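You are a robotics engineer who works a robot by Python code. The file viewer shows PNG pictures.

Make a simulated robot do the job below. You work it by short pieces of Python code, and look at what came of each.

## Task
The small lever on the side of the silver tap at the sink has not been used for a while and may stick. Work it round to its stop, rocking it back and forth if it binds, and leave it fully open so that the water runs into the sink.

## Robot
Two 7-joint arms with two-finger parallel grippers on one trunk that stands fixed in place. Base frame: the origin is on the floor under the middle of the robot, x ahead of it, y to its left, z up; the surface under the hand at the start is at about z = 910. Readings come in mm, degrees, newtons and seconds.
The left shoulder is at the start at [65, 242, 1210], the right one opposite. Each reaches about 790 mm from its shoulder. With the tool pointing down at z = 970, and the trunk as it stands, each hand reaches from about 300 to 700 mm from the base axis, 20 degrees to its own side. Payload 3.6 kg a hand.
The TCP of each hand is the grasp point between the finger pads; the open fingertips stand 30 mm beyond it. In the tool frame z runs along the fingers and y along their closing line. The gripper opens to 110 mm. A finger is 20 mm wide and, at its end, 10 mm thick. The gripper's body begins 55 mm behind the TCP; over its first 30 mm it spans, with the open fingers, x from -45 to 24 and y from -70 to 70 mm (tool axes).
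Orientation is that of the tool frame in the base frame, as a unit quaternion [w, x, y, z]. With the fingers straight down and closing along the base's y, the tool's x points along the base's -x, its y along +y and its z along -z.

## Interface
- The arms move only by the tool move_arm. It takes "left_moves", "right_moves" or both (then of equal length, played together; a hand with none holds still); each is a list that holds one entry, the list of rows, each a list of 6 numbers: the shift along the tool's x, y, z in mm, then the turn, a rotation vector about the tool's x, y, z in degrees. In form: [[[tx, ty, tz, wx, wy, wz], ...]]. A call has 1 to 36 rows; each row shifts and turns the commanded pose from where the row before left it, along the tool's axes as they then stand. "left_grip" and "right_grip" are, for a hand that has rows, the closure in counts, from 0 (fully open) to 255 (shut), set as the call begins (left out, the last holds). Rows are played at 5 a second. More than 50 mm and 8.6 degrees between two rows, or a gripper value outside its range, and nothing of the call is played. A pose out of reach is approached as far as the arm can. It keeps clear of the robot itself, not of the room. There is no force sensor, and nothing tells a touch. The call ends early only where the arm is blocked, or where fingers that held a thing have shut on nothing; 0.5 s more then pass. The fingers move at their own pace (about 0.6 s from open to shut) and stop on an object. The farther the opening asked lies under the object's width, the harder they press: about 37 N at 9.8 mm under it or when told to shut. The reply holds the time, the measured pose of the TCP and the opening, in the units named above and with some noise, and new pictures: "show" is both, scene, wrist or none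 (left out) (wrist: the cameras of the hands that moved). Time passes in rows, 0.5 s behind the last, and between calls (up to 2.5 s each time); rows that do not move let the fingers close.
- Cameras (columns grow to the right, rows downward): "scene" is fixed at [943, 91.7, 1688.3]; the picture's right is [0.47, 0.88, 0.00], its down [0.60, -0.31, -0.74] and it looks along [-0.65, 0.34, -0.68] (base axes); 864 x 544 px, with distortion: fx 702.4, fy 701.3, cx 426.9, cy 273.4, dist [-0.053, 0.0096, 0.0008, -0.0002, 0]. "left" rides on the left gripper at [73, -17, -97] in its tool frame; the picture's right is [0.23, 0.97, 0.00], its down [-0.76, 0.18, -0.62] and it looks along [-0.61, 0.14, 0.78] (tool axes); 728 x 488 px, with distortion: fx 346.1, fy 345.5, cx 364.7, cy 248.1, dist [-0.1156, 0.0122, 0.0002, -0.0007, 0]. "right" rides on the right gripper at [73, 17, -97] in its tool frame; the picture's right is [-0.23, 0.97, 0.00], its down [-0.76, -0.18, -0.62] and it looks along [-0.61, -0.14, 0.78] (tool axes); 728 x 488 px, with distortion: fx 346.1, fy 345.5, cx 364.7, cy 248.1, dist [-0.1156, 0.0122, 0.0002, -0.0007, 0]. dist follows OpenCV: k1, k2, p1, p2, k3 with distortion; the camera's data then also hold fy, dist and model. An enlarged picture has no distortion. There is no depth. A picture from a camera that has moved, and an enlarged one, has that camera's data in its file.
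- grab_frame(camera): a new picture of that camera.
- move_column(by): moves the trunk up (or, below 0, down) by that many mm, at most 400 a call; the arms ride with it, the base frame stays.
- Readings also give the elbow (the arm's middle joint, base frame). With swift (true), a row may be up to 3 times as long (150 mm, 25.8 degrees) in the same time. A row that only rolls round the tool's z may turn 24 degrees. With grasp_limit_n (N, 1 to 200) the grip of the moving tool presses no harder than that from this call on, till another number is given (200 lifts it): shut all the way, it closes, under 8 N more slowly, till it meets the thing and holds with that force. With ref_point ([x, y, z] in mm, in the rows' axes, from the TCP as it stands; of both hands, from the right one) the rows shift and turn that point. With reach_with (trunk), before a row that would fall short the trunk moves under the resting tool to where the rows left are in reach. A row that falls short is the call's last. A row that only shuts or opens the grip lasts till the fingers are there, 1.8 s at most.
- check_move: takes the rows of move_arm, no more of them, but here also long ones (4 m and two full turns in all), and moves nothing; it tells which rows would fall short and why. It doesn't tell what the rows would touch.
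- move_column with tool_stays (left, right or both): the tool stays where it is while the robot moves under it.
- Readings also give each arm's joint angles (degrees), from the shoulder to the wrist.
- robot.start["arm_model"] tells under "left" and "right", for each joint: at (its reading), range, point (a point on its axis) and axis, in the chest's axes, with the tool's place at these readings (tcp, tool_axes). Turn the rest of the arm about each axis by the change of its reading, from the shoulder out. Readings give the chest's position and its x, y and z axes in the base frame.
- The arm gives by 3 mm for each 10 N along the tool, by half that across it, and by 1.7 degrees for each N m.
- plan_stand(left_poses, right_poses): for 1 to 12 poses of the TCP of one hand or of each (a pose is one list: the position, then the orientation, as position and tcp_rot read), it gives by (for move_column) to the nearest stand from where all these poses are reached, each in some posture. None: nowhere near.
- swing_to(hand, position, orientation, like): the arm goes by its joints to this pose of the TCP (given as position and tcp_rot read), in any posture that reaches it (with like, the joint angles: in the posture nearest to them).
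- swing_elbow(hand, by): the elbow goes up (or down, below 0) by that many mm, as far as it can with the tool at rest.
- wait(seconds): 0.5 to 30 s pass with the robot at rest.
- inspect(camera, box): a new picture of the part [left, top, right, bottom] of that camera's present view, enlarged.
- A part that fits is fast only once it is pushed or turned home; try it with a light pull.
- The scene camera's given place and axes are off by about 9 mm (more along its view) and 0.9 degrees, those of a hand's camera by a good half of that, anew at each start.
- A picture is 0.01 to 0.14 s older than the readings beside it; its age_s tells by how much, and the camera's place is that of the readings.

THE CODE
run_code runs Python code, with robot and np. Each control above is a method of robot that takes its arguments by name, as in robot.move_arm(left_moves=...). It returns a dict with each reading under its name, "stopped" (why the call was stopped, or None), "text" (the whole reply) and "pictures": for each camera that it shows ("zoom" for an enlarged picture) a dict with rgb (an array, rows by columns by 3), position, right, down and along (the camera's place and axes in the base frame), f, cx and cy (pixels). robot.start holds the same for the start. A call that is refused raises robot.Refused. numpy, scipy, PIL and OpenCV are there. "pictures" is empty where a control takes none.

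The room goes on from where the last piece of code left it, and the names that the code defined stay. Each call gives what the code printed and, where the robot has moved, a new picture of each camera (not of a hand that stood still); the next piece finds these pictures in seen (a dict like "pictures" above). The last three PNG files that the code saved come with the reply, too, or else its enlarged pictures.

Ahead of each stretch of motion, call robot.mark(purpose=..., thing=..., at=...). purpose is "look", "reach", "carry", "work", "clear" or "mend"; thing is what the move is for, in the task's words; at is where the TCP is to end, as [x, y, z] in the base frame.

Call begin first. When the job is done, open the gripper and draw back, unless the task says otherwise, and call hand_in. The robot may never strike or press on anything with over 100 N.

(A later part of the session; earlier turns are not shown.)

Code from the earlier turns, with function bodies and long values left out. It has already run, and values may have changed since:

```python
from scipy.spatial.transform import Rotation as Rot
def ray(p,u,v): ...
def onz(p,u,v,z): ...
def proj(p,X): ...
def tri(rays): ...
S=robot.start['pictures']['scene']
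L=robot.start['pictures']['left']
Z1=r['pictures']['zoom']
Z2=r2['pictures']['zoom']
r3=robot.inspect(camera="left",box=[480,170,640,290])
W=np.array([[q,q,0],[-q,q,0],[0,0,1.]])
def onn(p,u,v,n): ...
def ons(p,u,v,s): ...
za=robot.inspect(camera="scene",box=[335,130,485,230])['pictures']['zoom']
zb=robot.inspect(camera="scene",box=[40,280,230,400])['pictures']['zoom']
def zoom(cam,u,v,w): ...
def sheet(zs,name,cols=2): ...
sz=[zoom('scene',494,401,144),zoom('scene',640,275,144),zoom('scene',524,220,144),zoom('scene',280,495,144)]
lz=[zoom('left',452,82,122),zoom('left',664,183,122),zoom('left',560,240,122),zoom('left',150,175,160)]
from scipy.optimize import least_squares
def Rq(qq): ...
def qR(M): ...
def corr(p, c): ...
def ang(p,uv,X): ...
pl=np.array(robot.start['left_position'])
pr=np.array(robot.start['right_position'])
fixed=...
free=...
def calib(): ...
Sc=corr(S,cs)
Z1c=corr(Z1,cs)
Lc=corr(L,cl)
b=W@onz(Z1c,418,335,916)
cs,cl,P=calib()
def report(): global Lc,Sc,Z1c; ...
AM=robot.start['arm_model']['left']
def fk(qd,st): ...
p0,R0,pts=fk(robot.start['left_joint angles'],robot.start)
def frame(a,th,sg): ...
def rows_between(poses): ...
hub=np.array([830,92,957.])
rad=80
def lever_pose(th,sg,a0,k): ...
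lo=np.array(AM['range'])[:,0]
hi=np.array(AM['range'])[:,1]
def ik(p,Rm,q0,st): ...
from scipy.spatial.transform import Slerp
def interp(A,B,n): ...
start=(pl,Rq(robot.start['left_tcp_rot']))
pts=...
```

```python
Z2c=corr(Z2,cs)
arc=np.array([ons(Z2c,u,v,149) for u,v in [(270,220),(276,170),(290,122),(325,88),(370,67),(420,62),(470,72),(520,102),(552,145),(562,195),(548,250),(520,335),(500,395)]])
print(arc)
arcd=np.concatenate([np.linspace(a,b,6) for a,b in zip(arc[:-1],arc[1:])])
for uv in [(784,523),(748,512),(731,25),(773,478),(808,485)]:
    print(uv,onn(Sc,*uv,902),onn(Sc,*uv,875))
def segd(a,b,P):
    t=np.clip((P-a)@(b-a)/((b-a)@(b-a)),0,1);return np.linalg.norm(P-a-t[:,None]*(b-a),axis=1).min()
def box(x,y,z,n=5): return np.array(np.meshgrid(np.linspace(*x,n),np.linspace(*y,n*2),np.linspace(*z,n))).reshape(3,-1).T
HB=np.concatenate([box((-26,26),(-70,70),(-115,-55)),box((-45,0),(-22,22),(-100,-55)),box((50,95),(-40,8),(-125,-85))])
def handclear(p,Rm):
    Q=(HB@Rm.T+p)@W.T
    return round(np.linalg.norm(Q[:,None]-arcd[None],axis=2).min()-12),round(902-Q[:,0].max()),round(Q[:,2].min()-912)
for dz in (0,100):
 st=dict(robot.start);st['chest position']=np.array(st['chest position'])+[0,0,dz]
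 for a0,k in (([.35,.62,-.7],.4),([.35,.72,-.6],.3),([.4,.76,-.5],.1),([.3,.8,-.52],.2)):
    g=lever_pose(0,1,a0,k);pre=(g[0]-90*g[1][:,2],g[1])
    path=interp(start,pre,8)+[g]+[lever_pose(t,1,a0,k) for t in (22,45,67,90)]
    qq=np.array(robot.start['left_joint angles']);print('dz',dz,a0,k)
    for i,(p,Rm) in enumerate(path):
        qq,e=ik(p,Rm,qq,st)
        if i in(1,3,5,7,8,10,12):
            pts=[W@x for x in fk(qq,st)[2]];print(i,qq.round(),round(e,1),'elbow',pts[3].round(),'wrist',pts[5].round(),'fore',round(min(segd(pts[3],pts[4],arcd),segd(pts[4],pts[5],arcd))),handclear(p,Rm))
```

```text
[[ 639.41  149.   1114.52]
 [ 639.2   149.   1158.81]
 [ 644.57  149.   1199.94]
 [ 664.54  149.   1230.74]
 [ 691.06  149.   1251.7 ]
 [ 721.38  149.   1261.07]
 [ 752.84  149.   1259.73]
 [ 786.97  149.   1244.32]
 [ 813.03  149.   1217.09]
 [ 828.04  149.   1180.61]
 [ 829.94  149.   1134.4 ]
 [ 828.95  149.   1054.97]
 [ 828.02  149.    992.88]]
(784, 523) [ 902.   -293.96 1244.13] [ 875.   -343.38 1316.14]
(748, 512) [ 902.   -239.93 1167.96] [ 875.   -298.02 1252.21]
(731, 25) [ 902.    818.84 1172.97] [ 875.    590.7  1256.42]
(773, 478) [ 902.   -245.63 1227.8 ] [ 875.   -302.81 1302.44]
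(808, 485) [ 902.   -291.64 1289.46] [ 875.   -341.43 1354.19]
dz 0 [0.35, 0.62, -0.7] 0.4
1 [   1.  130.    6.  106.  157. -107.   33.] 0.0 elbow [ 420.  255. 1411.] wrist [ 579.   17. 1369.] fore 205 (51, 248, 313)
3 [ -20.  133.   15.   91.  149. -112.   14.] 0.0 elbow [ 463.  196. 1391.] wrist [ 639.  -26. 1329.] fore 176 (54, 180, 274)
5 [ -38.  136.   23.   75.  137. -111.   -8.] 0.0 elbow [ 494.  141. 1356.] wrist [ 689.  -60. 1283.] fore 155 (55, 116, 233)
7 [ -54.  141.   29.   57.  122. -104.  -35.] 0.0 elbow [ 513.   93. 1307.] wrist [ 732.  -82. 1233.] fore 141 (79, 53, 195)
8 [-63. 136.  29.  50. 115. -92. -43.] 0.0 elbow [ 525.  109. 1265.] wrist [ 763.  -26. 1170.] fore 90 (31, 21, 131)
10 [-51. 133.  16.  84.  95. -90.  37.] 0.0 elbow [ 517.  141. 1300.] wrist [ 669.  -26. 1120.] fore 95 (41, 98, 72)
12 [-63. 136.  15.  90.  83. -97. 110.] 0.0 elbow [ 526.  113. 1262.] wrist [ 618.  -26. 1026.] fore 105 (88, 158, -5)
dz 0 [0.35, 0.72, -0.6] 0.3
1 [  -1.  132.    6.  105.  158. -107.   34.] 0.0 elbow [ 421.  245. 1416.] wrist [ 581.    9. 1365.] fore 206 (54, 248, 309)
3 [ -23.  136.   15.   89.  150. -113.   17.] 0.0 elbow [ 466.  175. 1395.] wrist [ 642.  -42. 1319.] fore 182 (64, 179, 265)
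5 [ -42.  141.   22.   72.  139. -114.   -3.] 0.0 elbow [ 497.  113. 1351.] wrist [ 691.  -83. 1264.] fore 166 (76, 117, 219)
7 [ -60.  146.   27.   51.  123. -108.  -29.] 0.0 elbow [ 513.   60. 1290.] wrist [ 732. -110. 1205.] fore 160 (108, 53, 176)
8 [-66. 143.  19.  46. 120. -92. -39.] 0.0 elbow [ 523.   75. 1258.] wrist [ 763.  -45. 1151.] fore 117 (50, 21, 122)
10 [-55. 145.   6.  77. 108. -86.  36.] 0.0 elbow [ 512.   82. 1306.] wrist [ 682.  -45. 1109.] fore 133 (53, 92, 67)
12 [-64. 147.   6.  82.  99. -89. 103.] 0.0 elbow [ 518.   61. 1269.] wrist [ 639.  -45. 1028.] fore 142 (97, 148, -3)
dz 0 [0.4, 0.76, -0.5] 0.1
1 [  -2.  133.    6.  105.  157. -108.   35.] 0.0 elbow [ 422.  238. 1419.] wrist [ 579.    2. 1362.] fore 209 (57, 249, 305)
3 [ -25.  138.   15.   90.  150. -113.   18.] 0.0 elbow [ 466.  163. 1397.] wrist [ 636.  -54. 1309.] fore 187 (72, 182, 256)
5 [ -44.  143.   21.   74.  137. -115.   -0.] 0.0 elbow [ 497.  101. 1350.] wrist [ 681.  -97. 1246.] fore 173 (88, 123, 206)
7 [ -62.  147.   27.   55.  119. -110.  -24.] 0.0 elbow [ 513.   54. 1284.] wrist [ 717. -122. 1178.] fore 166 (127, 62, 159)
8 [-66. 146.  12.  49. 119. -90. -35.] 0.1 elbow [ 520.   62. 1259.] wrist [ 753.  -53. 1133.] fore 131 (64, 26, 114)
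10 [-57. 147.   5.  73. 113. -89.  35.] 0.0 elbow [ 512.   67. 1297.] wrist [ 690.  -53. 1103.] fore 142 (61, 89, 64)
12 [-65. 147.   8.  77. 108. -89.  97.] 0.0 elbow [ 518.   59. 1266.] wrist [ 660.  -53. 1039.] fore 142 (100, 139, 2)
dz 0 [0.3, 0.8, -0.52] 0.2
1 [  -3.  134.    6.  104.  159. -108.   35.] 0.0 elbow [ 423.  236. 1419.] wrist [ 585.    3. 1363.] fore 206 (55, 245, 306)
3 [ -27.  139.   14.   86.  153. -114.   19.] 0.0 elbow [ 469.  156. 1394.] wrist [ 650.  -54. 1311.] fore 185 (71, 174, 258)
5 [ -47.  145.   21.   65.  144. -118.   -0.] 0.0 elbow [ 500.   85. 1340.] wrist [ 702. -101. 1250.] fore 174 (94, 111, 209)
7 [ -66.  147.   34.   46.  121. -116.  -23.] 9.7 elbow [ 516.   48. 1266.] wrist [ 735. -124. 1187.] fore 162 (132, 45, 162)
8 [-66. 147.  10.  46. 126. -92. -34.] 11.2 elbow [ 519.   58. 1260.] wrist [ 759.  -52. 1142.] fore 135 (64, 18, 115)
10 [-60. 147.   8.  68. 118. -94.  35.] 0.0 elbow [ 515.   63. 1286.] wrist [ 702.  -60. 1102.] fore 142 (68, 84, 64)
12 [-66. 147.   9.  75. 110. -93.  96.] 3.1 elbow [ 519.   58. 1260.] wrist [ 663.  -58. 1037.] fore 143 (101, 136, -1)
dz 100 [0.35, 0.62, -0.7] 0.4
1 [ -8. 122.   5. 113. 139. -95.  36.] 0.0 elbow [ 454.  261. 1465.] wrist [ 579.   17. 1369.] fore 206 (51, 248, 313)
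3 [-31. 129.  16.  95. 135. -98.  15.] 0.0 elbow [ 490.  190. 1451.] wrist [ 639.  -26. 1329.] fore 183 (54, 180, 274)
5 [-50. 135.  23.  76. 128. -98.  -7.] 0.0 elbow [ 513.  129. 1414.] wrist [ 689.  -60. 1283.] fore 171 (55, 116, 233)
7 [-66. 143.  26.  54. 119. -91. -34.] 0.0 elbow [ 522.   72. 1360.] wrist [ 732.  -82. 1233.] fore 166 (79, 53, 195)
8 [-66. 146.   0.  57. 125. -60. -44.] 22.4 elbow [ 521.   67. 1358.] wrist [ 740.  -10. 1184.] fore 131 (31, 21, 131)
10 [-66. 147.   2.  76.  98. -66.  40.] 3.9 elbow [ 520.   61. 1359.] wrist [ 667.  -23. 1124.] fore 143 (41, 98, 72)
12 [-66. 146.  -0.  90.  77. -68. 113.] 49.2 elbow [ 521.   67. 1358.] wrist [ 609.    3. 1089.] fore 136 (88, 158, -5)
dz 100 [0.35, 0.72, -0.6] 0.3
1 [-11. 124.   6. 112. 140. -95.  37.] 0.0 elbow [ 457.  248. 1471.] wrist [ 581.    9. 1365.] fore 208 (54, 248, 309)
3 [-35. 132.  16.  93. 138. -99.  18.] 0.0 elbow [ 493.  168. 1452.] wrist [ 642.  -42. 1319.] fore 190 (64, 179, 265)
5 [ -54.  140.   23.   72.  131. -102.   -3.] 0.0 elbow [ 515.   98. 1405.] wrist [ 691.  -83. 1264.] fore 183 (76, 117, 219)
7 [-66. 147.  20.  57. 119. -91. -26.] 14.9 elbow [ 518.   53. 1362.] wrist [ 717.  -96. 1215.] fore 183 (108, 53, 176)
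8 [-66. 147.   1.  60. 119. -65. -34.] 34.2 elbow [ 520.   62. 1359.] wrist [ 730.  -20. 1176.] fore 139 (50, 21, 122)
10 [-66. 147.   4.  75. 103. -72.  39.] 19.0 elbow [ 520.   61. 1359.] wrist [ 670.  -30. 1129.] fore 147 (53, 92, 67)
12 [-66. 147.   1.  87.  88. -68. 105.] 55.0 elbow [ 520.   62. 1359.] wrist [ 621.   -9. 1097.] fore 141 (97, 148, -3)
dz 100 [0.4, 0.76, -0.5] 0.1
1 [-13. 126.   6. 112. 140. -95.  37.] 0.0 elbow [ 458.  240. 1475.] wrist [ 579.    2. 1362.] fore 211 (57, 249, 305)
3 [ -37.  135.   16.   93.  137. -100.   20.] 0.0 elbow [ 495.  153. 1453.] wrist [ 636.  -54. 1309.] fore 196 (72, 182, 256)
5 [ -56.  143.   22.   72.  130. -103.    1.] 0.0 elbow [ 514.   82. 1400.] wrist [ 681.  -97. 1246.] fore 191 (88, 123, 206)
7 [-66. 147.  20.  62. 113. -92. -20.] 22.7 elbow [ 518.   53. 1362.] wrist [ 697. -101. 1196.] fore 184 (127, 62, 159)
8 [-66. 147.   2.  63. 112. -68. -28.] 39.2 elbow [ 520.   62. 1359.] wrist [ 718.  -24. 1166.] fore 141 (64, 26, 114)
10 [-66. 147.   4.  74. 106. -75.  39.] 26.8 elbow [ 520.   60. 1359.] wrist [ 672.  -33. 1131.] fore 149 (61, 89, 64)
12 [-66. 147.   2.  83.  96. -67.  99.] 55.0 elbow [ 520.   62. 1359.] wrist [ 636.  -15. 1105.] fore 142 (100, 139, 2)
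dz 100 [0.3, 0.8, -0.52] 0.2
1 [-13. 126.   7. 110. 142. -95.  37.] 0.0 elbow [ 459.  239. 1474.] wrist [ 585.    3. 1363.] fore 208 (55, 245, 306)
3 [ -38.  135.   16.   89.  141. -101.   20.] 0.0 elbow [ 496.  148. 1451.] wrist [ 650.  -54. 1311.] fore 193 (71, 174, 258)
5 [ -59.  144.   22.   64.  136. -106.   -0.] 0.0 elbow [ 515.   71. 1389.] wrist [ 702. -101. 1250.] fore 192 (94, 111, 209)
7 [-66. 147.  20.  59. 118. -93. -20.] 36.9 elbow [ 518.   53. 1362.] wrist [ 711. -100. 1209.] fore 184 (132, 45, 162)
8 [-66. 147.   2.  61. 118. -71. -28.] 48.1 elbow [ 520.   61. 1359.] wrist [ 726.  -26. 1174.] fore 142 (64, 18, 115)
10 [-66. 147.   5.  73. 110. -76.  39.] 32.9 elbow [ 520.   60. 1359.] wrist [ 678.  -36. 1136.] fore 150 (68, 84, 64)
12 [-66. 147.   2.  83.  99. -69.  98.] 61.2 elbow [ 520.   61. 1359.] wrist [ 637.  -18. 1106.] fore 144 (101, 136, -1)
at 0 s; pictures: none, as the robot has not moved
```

```python
a0=np.array([.42,.68,-.6]);a0/=np.linalg.norm(a0)
g=lever_pose(0,1,a0,0);pre=(g[0]-80*g[1][:,2],g[1])
path=interp(start,pre,14)
rows=rows_between([start]+path)
print(np.array(rows)[0],robot.check_move(left_moves=[rows])['text'])
def show(o):
    print('stopped',o['stopped'],'t',o['time'],'tcp',W@o['left_position'],'w',o['left_gripper_width'],'q',o['left_joint angles'],'elbow',W@o['left_elbow'],'chest',o['chest position'])
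    pts=[W@x for x in fk(o['left_joint angles'],o)[2]]
    print('forearm to spout',round(min(segd(pts[3],pts[4],arcd),segd(pts[4],pts[5],arcd))))
robot.mark(purpose='reach',thing='small lever on the side of the tap',at=[float(v) for v in g[0]])
o=robot.move_arm(left_moves=[rows[:9]],left_grip=160,show='both');cmd=path[8]
show(o);V1=o
```

```text
[-15.94  13.28   9.04  -2.52   3.2    5.06] every row is in reach
stopped None t 2.5 tcp [ 691.55   45.4  1128.8 ] w 41.2 q [-33.4, 134.1, 22.8, 84.0, 139.3, -116.4, 7.3] elbow [ 486.21  160.8  1363.1 ] chest [46.1, 0.1, 1212.6]
forearm to spout 161
at 2 s; pictures: scene, left
```

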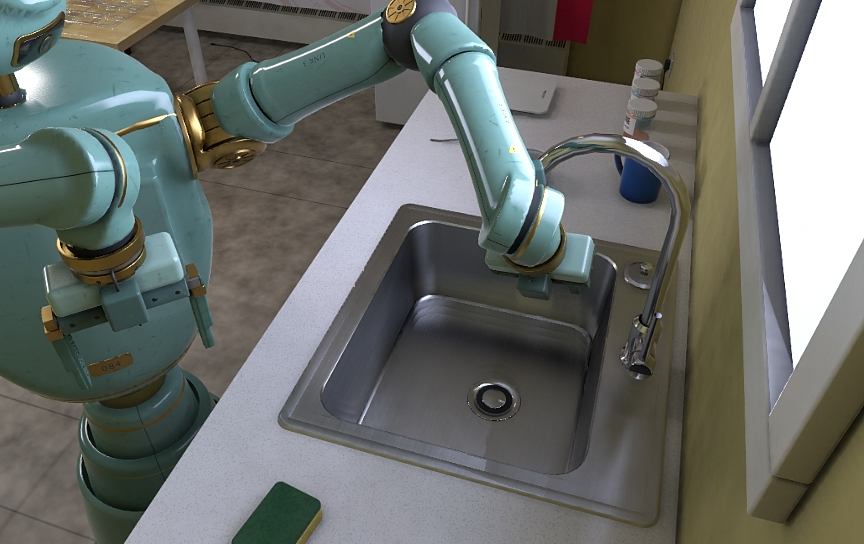

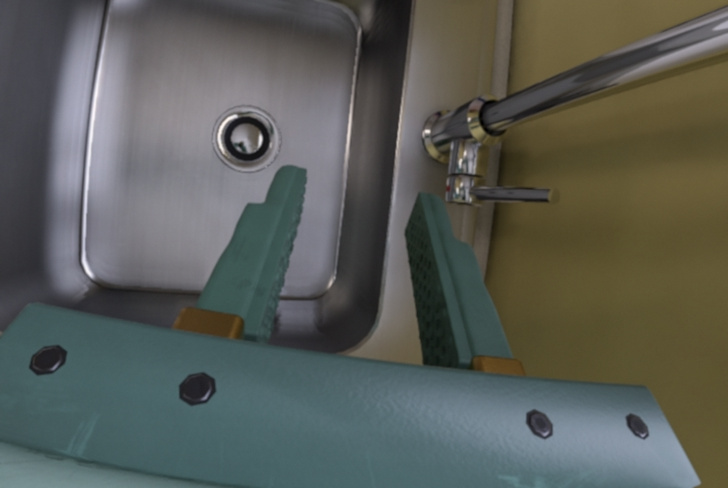

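```python
v1=[zoom('left',490,170,170),zoom('left',246,138,122),zoom('left',360,200,180),zoom('left',500,185,124)]
sheet(v1,'a.png')
```

```text
at 2 s; pictures: a.png
```

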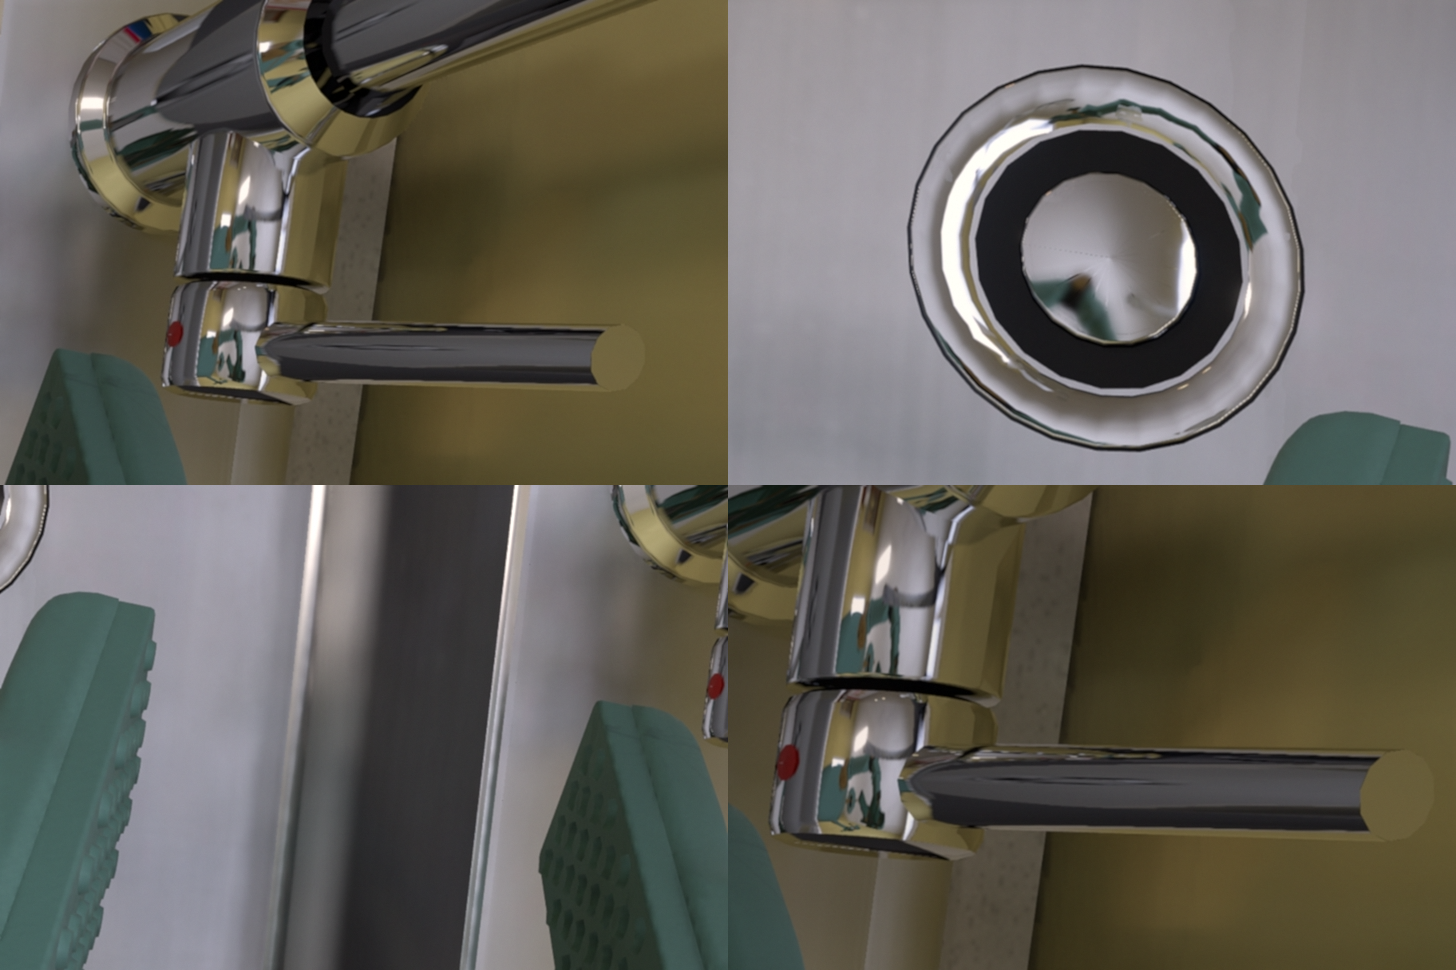

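```python
free['drain'].append(('l',v1[1],(1105.5-728,257.5)))
free['tip']=[('s',Z1,(518,124)),('s',sz[1],(1401-864,515)),('l',v1[0],(618,357)),('l',v1[3],(1397-728,795-485))]
free['root']=[('s',Z1,(448,343)),('l',v1[0],(278,350))]
free['end']=[('s',Z1,(433,401)),('l',v1[0],(239,393))]
p1=np.array(V1['left_position']);R1=Rq(V1['left_tcp_rot']);w=V1['left_gripper_width']/2
fixed+= [('l',v1[2],(155,608-485),p1+R1@[10,-w,30]),('l',v1[2],(598,701-485),p1+R1@[10,w,30]),('l',v1[2],(539,862-485),p1+R1@[-10,w,30])]
cs,cl,P=calib()
d=P['tip']-P['root'];print(d,np.linalg.norm(d))
fx=fixed;fixed=fixed[:5];print('without hand fingertips');cs2,cl2,P2=calib();fixed=fx
```

```text
[ 3.08 -1.27 -2.47  0.86  0.05 -0.37] [ 3.71 -1.72 13.05  0.09 -0.3   0.1 ] 14.450711485517882
[ 0.62 -0.25 -0.27  1.56  0.09 -0.66  1.24 -0.57  3.26  0.32 -1.01  0.34
  1.8  -0.22 -0.52  0.27 -0.65  0.25  0.33 -0.19 -1.26  0.32  0.78 -0.17
  0.75  0.6   0.34 -0.35  0.09  0.48  0.43  0.05 -0.48 -0.26 -0.7   0.31
 -0.59  0.11  0.24  0.27  0.25 -0.09  0.22 -0.31 -0.46 -0.13  0.28 -0.36
 -0.47 -0.23  0.44  0.09 -0.52 -0.24 -0.01  0.25 -0.24 -0.02  0.15  0.01
  0.19 -0.17 -0.22  0.12  0.24 -0.09  0.4  -0.21 -0.43  0.16]
drain [623.16 152.38 733.59]
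plug [824.   341.13 917.4 ]
spout [ 639.09  149.81 1131.43]
sp1 [ 428.81 -208.92  936.28]
tip [ 829.33   84.41 1065.29]
root [829.89  90.62 974.16]
end [829.87  81.57 960.11]
[-0.57 -6.21 91.12] 91.33703340937903
without hand fingertips
[ 4.13  0.87 -2.13  1.   -0.04 -0.26] [ 1.09 -2.51 11.54 -0.03 -0.15  0.04] 11.347578420732969
[ 0.83  0.17 -0.24  1.82 -0.08 -0.48  0.36 -0.84  2.88 -0.11 -0.48  0.14
  1.96 -0.14 -0.34  0.26 -0.48  0.3   0.49 -0.04 -1.1   0.38 -0.8   0.15
  0.42  0.32  0.31 -0.02  0.41 -0.58 -0.85 -0.25  0.09 -0.12 -0.15 -0.07
  0.08  0.02 -0.1  -0.04  0.09  0.15 -0.13 -0.12  0.    0.08  0.05 -0.1
 -0.28  0.16  0.32 -0.12  0.31 -0.16 -0.34  0.12]
drain [621.73 151.51 735.42]
plug [823.07 341.36 917.41]
spout [ 638.68  149.58 1131.21]
sp1 [ 428.3  -209.39  937.76]
tip [ 828.91   85.08 1064.07]
root [829.05  91.09 973.11]
end [828.96  81.92 959.19]
at 2 s; pictures: none, as the robot has not moved
```

```python
hub=np.array([829.5,91.8,959.6]);u0=np.array([0,-.068,.9977]);rad=80
def Rs(th): return Rot.from_rotvec([0,-np.radians(th),0])
def lever_pose(th,k=.25,dep=10):
    u=Rs(th).apply(u0);a=Rs(th*k).apply(a0)
    x=u-(u@a)*a;x/=np.linalg.norm(x)
    return W.T@(hub+rad*u-dep*a),W.T@np.array([x,np.cross(a,x),a]).T
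g=lever_pose(0)
ctrl=g[0]-95*g[1][:,2]
ts=np.array([.07,.17,.28,.39,.5,.6,.69,.77,.84,.9,.95,.98,1])
sl=Slerp([0,1],Rot.from_matrix([cmd[1],g[1]]))
path=[((1-t)**2*cmd[0]+2*t*(1-t)*ctrl+t*t*g[0],sl(np.sin(min(1,t/.84)*np.pi/2)).as_matrix()) for t in ts]
def fingers(w): return np.concatenate([box((-10,10),(w/2,w/2+12),(-55,30),8),box((-10,10),(-w/2-12,-w/2),(-55,30),8)])
qq=np.array(o['left_joint angles'])
for p,Rm in path:
    F=(fingers(41)@Rm.T+p)@W.T
    qq,e=ik(p,Rm,qq,o);pts=[W@x for x in fk(qq,o)[2]]
    print((W@p).round(),'pin',round(segd(hub,hub+105*u0,F)-5.5),'pipe',round(segd(np.array([829.5,149,950]),np.array([829.5,149,1150]),F)-12),handclear(p,Rm),qq.round(),round(min(segd(pts[3],pts[4],arcd),segd(pts[4],pts[5],arcd))))
for th in range(0,111,15):
    p,Rm=lever_pose(th);qq,e=ik(p,Rm,qq,o);pts=[W@x for x in fk(qq,o)[2]]
    print(th,handclear(p,Rm),qq.round(),round(e,1),round(min(segd(pts[3],pts[4],arcd),segd(pts[4],pts[5],arcd))))
rows=rows_between([cmd]+path);print(np.array(rows))
print(robot.check_move(left_moves=[rows_between([cmd]+path+[lever_pose(t) for t in range(5,100,5)])])['text'])
```

```text
[ 706.   43. 1126.] pin 95 pipe 109 (64, 138, 227) [ -37.  135.   24.   81.  137. -116.    3.] 158
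[ 723.   39. 1120.] pin 79 pipe 102 (70, 122, 217) [ -41.  137.   26.   77.  133. -116.   -4.] 156
[ 741.   37. 1112.] pin 63 pipe 96 (78, 106, 206) [ -45.  138.   27.   74.  128. -115.  -10.] 152
[ 757.   37. 1104.] pin 49 pipe 91 (85, 93, 195) [ -49.  138.   28.   71.  124. -113.  -16.] 146
[ 772.   39. 1095.] pin 37 pipe 84 (89, 80, 184) [ -52.  138.   29.   68.  119. -110.  -22.] 140
[ 785.   43. 1086.] pin 25 pipe 72 (90, 70, 173) [ -54.  138.   30.   66.  116. -108.  -26.] 133
[ 796.   49. 1078.] pin 16 pipe 61 (88, 61, 163) [ -56.  138.   30.   63.  113. -106.  -30.] 127
[ 804.   55. 1070.] pin 12 pipe 51 (83, 53, 155) [ -58.  138.   30.   61.  111. -103.  -32.] 121
[ 811.   61. 1063.] pin 13 pipe 41 (77, 46, 147) [ -60.  138.   31.   60.  110. -101.  -34.] 116
[ 817.   68. 1057.] pin 14 pipe 33 (70, 41, 141) [ -61.  137.   31.   58.  109. -100.  -36.] 110
[ 821.   73. 1051.] pin 15 pipe 26 (64, 36, 135) [-62. 137.  31.  57. 108. -99. -37.] 106
[ 824.   77. 1048.] pin 15 pipe 21 (61, 34, 132) [-63. 137.  31.  56. 107. -98. -38.] 103
[ 825.   80. 1045.] pin 15 pipe 18 (58, 32, 130) [-63. 137.  31.  55. 107. -97. -38.] 101
0 (58, 32, 130) [-63. 137.  31.  55. 107. -97. -38.] 0.0 101
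15 (75, 59, 122) [-58. 135.  27.  67. 104. -98. -14.] 0.0 102
30 (61, 80, 101) [-55. 135.  23.  76. 102. -98.  12.] 0.0 105
45 (52, 102, 75) [-54. 135.  19.  82. 100. -98.  39.] 0.0 109
60 (61, 127, 53) [-55. 137.  17.  86.  97. -98.  65.] 0.0 113
75 (91, 148, 31) [-58. 138.  16.  87.  95. -98.  89.] 0.0 117
90 (94, 156, 5) [-63. 140.  16.  87.  93. -98. 110.] 0.0 122
105 (116, 153, -23) [-66. 147.   8.  84.  94. -90. 127.] 1.0 147
[[-5.79 12.22  3.17 -1.6   2.13  3.65]
 [-6.34 16.64  5.91 -2.23  2.97  5.09]
 [-4.59 16.82  8.49 -2.3   3.06  5.24]
 [-2.64 14.81 10.6  -2.04  2.72  4.65]
 [-1.32 12.47 12.62 -1.69  2.26  3.86]
 [-0.54  9.13 13.13 -1.18  1.57  2.69]
 [-0.24  6.38 13.05 -0.73  0.98  1.68]
 [-0.15  4.24 12.51 -0.37  0.5   0.85]
 [-0.11  2.64 11.62 -0.1   0.14  0.24]
 [-0.08  1.49 10.44  0.    0.    0.  ]
 [-0.04  0.72  9.04  0.    0.    0.  ]
 [-0.01  0.2   5.57  0.    0.    0.  ]
 [-0.    0.04  3.78  0.    0.    0.  ]]
every row is in reach
at 2 s; pictures: scene
```

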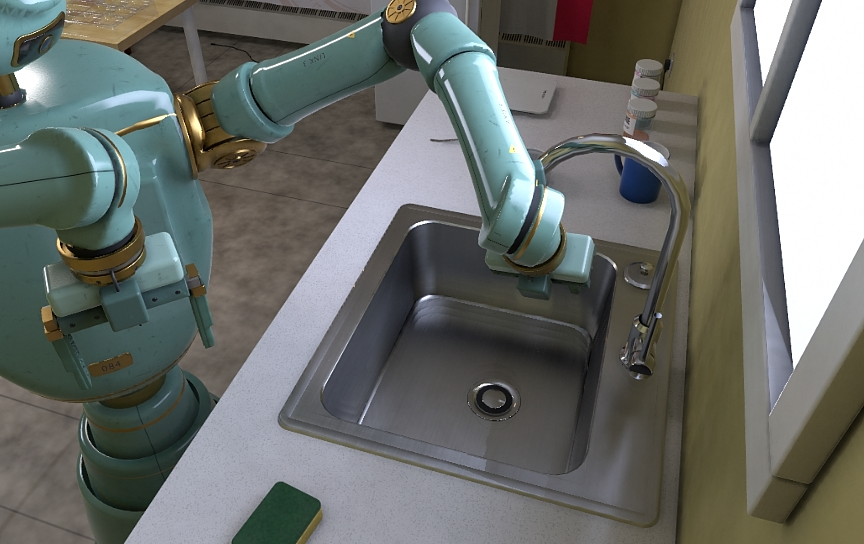

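```python
robot.mark(purpose='reach',thing='small lever on the side of the tap',at=[float(v) for v in g[0]])
o=robot.move_arm(left_moves=[rows],show='both');cmd=path[-1]
show(o);V2=o
def dev(o,cmd):
    e=np.array(o['left_position'])-cmd[0]
    print('dev nsz',W@e,'tool',cmd[1].T@e,'rot',np.degrees(Rot.from_matrix(cmd[1].T@Rq(o['left_tcp_rot'])).as_rotvec()))
dev(o,cmd)
v2=zoom('left',365,200,240)
print('tip',proj(corr(v2,cl),hub+105.3*u0),'root',proj(corr(v2,cl),hub+14*u0),'grasp',proj(corr(v2,cl),W.T@(hub+80*u0)))
print('tip',proj(corr(v2,cl),W.T@(hub+105.3*u0)),'root',proj(corr(v2,cl),W.T@(hub+14*u0)))
```

```text
stopped None t 6.0 tcp [ 823.5   79.9 1046.3] w 41.2 q [-62.6, 135.9, 31.7, 56.5, 106.8, -98.1, -37.2] elbow [ 524.11  108.75 1265.6 ] chest [46.3, 0.3, 1212.5]
forearm to spout 99
dev nsz [-1.8   0.35  0.88] tool [ 0.23 -1.73 -1.05] rot [ 0.11 -0.03 -0.21]
tip [ -1798.92 -12883.21] root [ 2416.26 14930.34] grasp [353.33 333.17]
tip [397.19 269.32] root [294.53 418.79]
at 6 s; pictures: scene, left, 031_zoom.png
```

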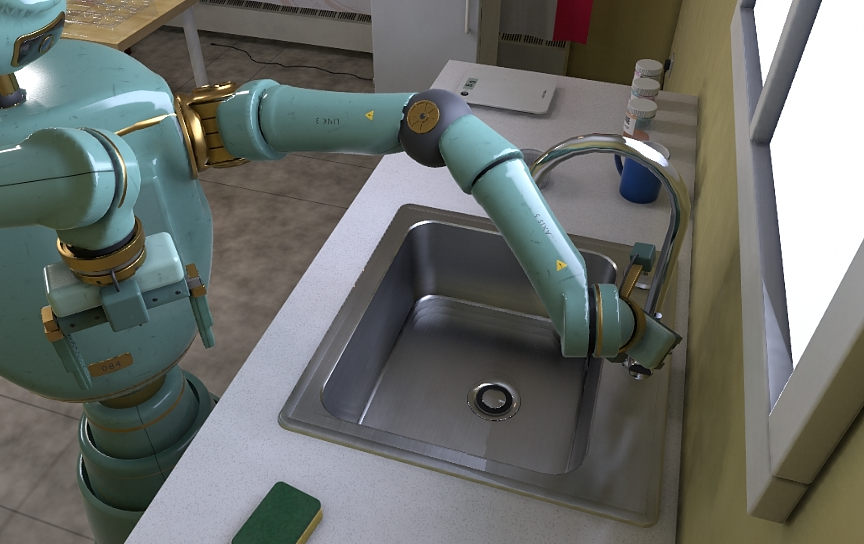

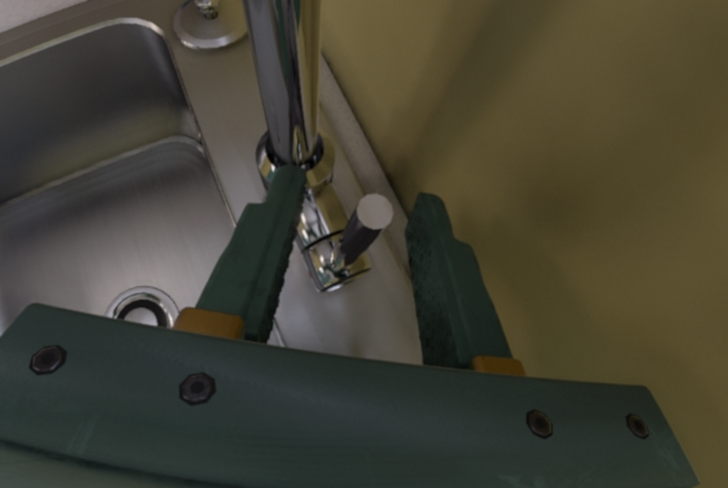

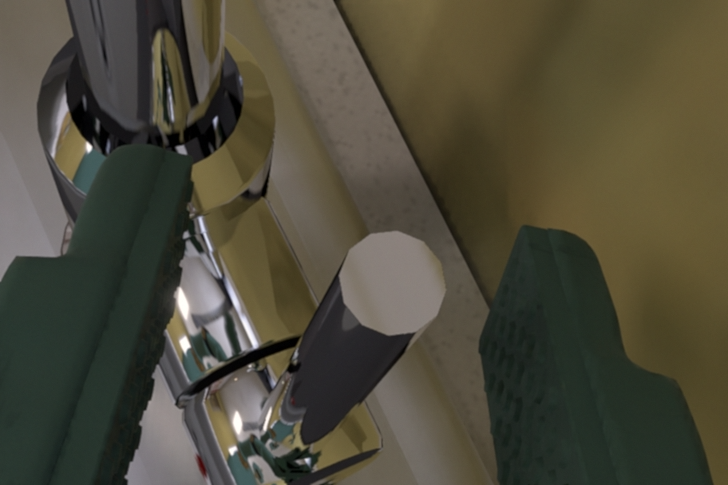

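```python
free['tip'].append(('l',v2,(393,283)))
cs,cl,P=calib()
def state(o,th):
    p=np.array(o['left_position']);Rm=Rq(o['left_tcp_rot']);c=lever_pose(th)
    G=W@(p+10*Rm[:,2])-hub
    e=W@(p+10*Rm[:,2]-c[0]-10*c[1][:,2])
    t=Rs(th).apply([-1,0,0]);u=Rs(th).apply([0,0,1])
    am=np.degrees(np.arctan2(-G[0],G[2]))
    pts=[W@x for x in fk(o['left_joint angles'],o)[2]]
    print(f"t {o['time']} cmd {th:.1f} meas {am:.1f} lag {-e@t:.1f} rad {e@u:.1f} s {e[1]:.1f} w {o['left_gripper_width']} rot",np.degrees(Rot.from_matrix(c[1].T@Rm).as_rotvec()),'fore',round(min(segd(pts[3],pts[4],arcd),segd(pts[4],pts[5],arcd))),o['stopped'])
    return am,-e@t
robot.mark(purpose='reach',thing='small lever on the side of the tap',at=[float(v) for v in g[0]])
o=robot.move_arm(left_moves=[[[0]*6]],left_grip=255);th=0;state(o,0)
def turn(ths,show=None):
    global cmd,th,o
    path=[lever_pose(t) for t in ths]
    kw={} if show is None else dict(show=show)
    o=robot.move_arm(left_moves=[rows_between([cmd]+path)],**kw)
    cmd=path[-1];th=ths[-1]
    return state(o,th)
robot.mark(purpose='work',thing='small lever on the side of the tap',at=[float(v) for v in lever_pose(90)[0]])
turn([2,4.5],'both')
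```

```text
[ 2.72 -0.53 -1.55  0.91  0.06 -0.34] [ 3.84 -2.04 13.13 -0.02 -0.37  0.13] 15.134390604155902
[ 0.54 -0.11 -0.17  1.65  0.11 -0.62  1.28 -0.68  3.28 -0.06 -1.25  0.45
  1.89 -0.27 -0.35  0.18 -0.5   0.17  0.14 -0.05 -1.33  0.4   0.74 -0.09
  0.75  0.68  0.43 -0.35  0.18  0.48  0.41  0.11 -0.44 -0.23 -0.64  0.33
 -0.41  0.03  0.18  0.13  0.22  0.01  0.15 -0.22 -0.32 -0.09  0.31 -0.39
 -0.51 -0.25  0.46  0.09 -0.53 -0.25 -0.18  0.26 -0.41 -0.01  0.01  0.28
  0.05  0.1   0.15 -0.74 -0.21  0.12  0.24 -0.09  0.4  -0.21 -0.44  0.16]
drain [623.09 151.33 735.63]
plug [823.45 339.6  918.61]
spout [ 638.91  149.43 1131.62]
sp1 [ 428.82 -208.85  936.95]
tip [ 828.71   83.93 1065.46]
root [829.35  90.17 974.56]
end [829.32  81.13 960.54]
t 7.0 cmd 0.0 meas 1.0 lag -1.4 rad 1.0 s 0.5 w 11.5 rot [-0.12 -0.3  -0.22] fore 99 None
t 7.7 cmd 4.5 meas 5.8 lag -1.8 rad 0.5 s -0.1 w 11.6 rot [-0.15  0.43  0.12] fore 99 None
at 8 s; pictures: scene, left
```

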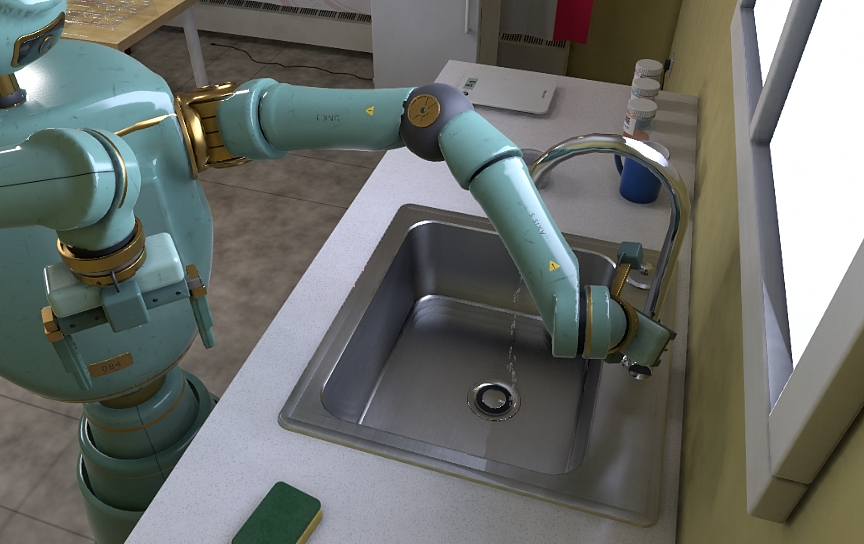

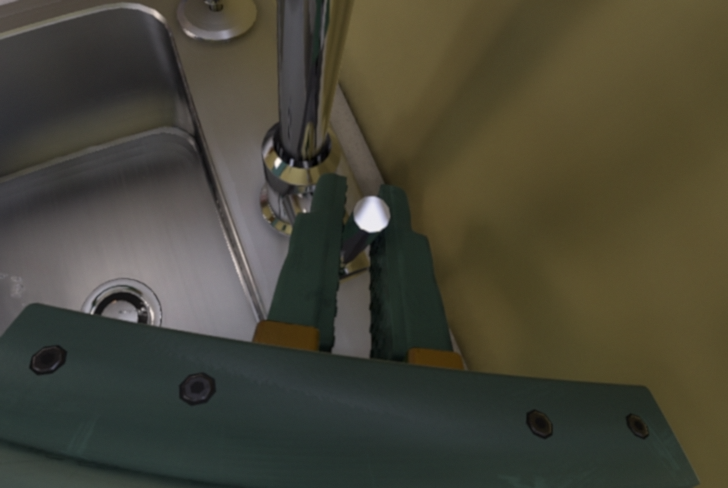

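```python
def advance(upto,step=6,lim=1.0):
    while th<upto-.1:
        n=min(upto,th+step)
        am,lag=turn([(th+n)/2,n])
        if lag>lim or o['stopped'] or not 9<o['left_gripper_width']<13.5: break
advance(46.5)
```

```text
t 11.3 cmd 10.5 meas 10.6 lag -0.2 rad 0.9 s -0.5 w 11.6 rot [-0.06  0.43  0.3 ] fore 97 None
t 12.0 cmd 16.5 meas 16.7 lag -0.3 rad 1.3 s -0.1 w 11.5 rot [-0.39  0.55  0.37] fore 98 None
t 12.9 cmd 22.5 meas 22.4 lag 0.1 rad 1.1 s -1.2 w 11.4 rot [-0.53  0.29  0.38] fore 99 None
t 13.6 cmd 28.5 meas 28.9 lag -0.5 rad 1.4 s -0.1 w 11.4 rot [-0.53  0.19  0.57] fore 100 None
t 14.4 cmd 34.5 meas 34.4 lag 0.1 rad 1.3 s -0.1 w 11.4 rot [-0.25  0.05  0.16] fore 102 None
t 15.2 cmd 40.5 meas 38.8 lag 2.4 rad 1.2 s 0.5 w 11.3 rot [0.07 0.23 0.55] fore 105 None
at 15 s; pictures: scene, left
```

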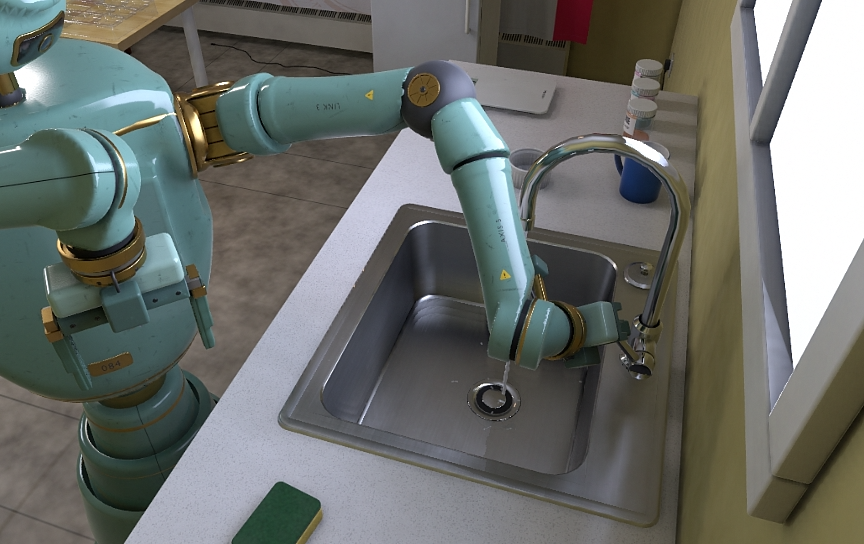

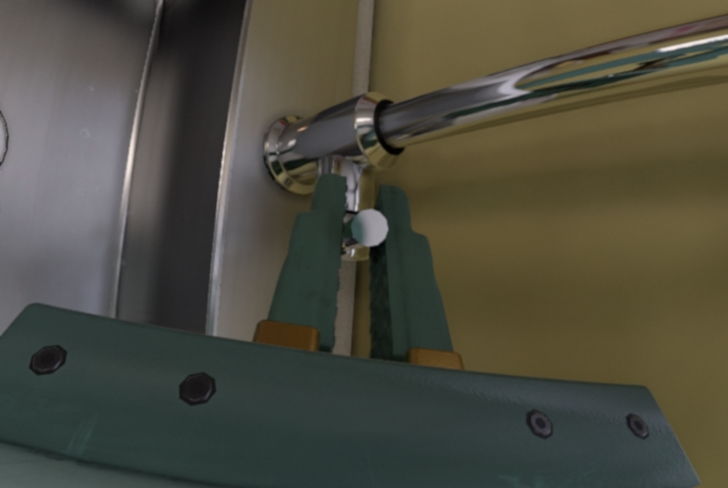

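```python
def tipangle(p,uv):
    oo,d=ray(corr(p,cl),*uv)
    ths=np.arange(-10,130,.1)
    X=np.array([W.T@(hub+Rs(t).apply(P['tip']-hub)) for t in ths])
    e=np.linalg.norm(np.cross(X-oo,d),axis=1);return round(ths[e.argmin()],1),round(e.min(),1)
print(tipangle(seen['left'],(369,227)))
turn([42,43.5],'both')
```

```text
(np.float64(39.5), np.float64(0.3))
t 18.3 cmd 43.5 meas 38.8 lag 6.6 rad 0.7 s 0.4 w 11.9 rot [0.82 0.59 1.74] fore 107 None
at 18 s; pictures: scene
```

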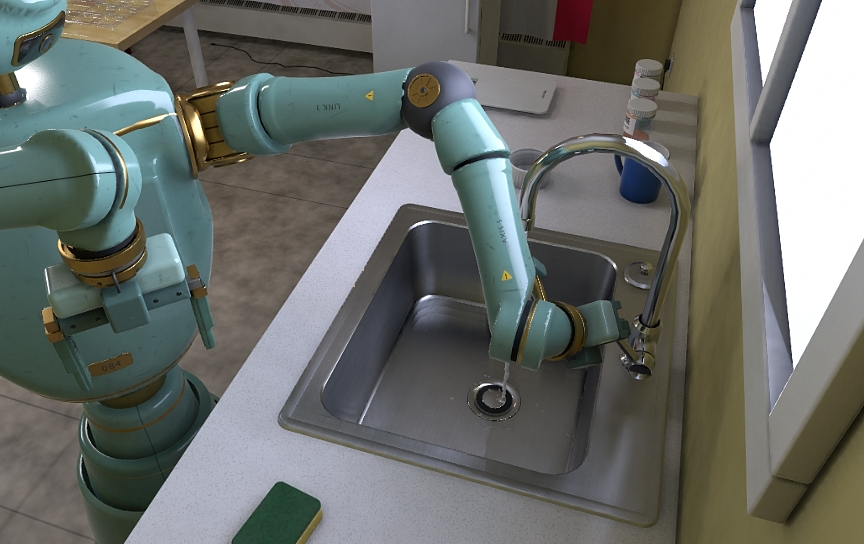

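```python
robot.mark(purpose='work',thing='small lever on the side of the tap (rock it where it binds)',at=[float(v) for v in lever_pose(42.5)[0]])
turn([39,34,29,26,29,34,38,41,42.5],'both')
```

```text
t 20.3 cmd 42.5 meas 38.8 lag 5.3 rad 1.1 s 1.1 w 11.6 rot [0.82 0.48 1.99] fore 106 None
at 20 s; pictures: scene
```

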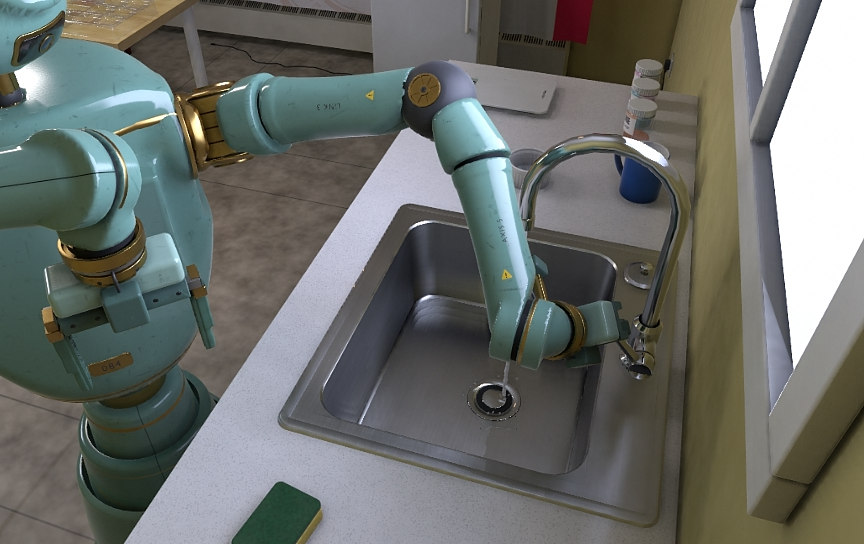

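```python
w39=[zoom('scene',505,385,144),zoom('scene',625,350,144),zoom('left',350,190,200)]
sheet(w39,'a.png')
```

```text
at 20 s; pictures: a.png
```

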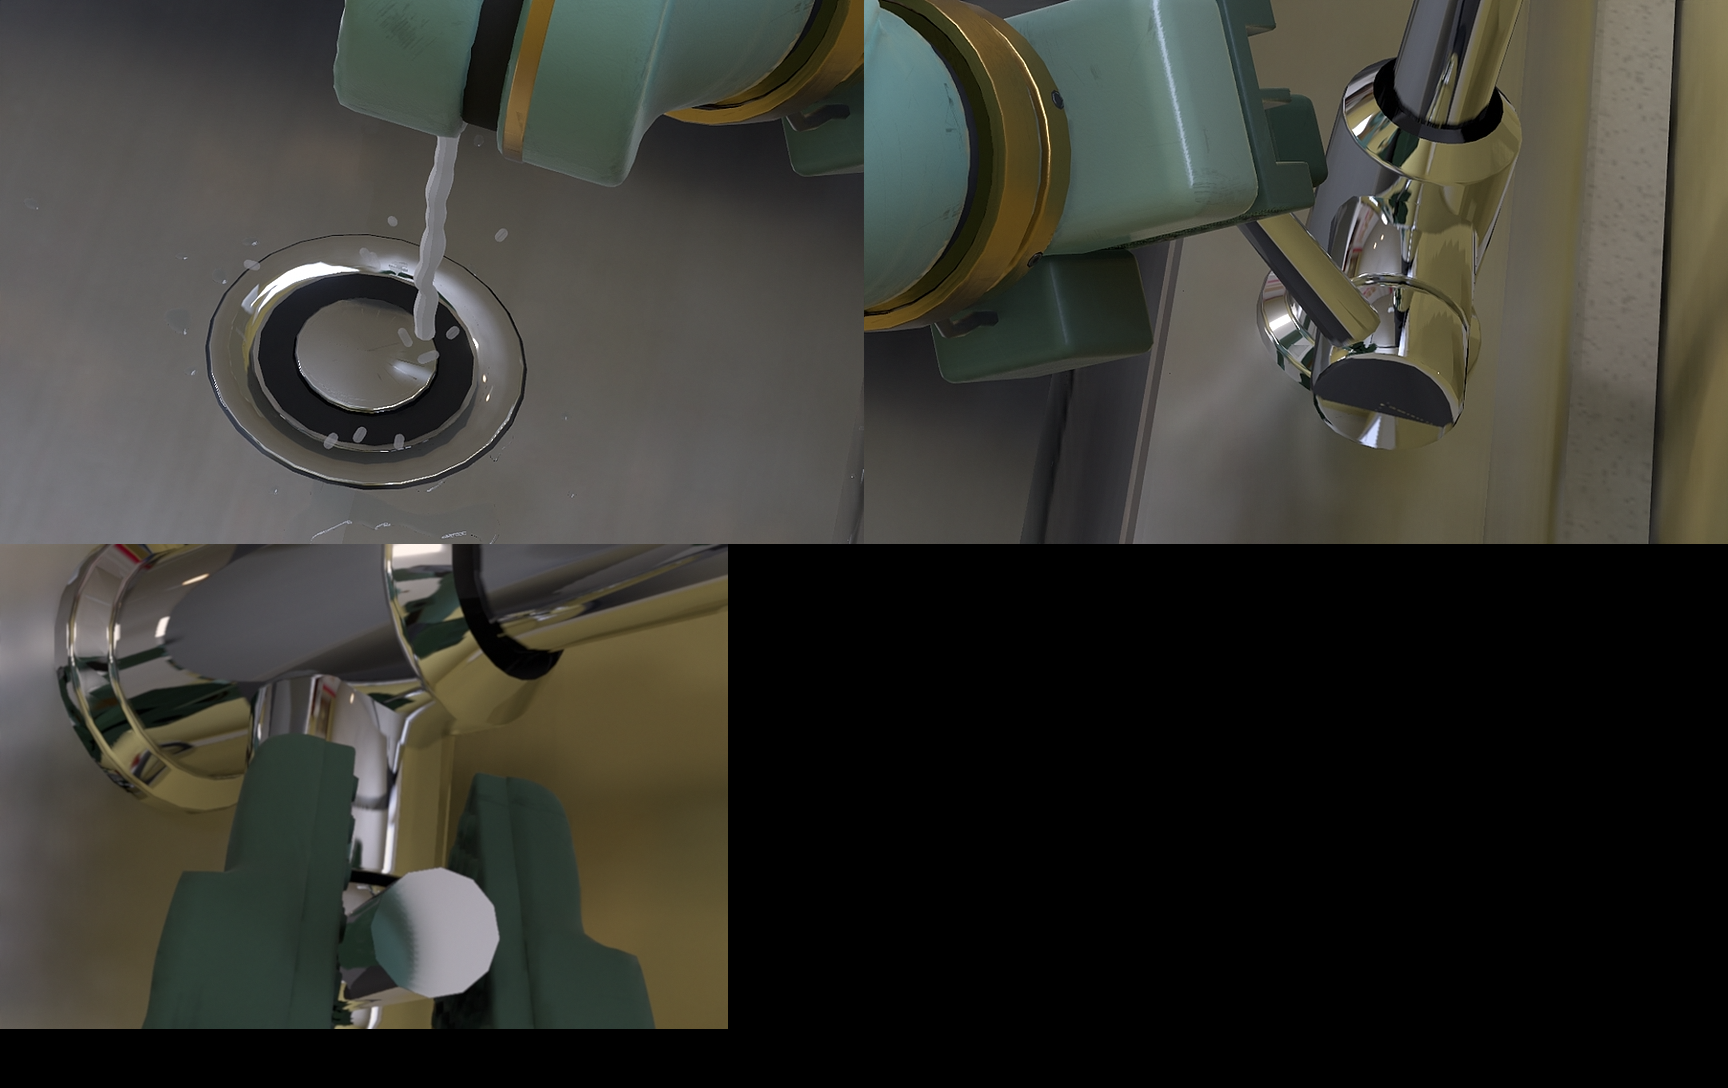

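```python
print(tipangle(w39[2],(435,932-544)))
for i in range(3):
    am,lag=turn([38,31,24,19,24,31,37,41,43])
    if am>40.5 or o['stopped']: break
```

```text
(np.float64(39.0), np.float64(0.1))
Traceback (most recent call last):
  File "code19", line 4, in <module>
    am,lag=turn([38,31,24,19,24,31,37,41,43])
           ~~~~^^^^^^^^^^^^^^^^^^^^^^^^^^^^^^
  File "code14", line 19, in turn
    o=robot.move_arm(left_moves=[rows_between([cmd]+path)],**kw)
Refused: row 2 steps farther than a row can; nothing moved
at 20 s; pictures: scene
```

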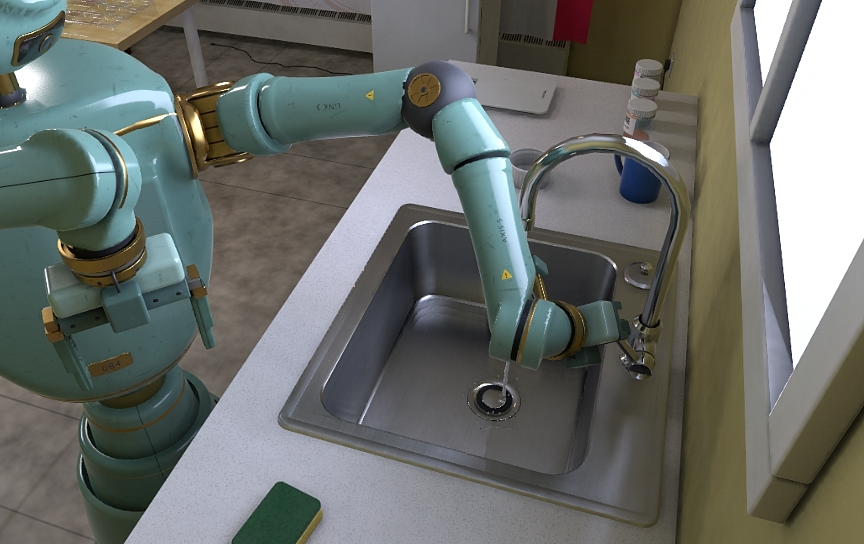

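```python
for i in range(3):
    am,lag=turn([38,32.5,27,22,19,22,27,32.5,37.5,41,43])
    if am>40.5 or o['stopped']: break
```

```text
t 22.9 cmd 43.0 meas 39.9 lag 4.4 rad 2.4 s 0.7 w 11.5 rot [0.91 0.57 1.5 ] fore 104 None
t 25.5 cmd 43.0 meas 39.9 lag 4.5 rad 2.4 s 0.6 w 11.8 rot [0.72 0.51 1.7 ] fore 104 None
t 28.3 cmd 43.0 meas 39.9 lag 4.4 rad 2.4 s 0.2 w 11.8 rot [1.14 0.77 1.5 ] fore 105 None
at 28 s; pictures: scene
```

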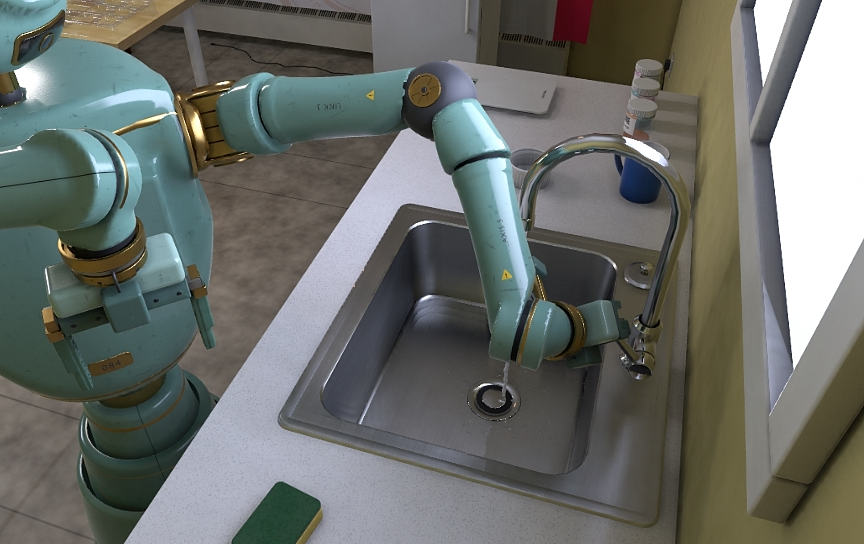

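```python
w40=[zoom('scene',505,385,144),zoom('scene',625,350,144),zoom('left',350,190,200)]
dd=dict(rgb=np.clip(np.abs(w40[1]['rgb'].astype(int)-w39[1]['rgb'])*3,0,255).astype(np.uint8))
sheet(w40+[dd],'a.png')
```

```text
at 28 s; pictures: a.png
```

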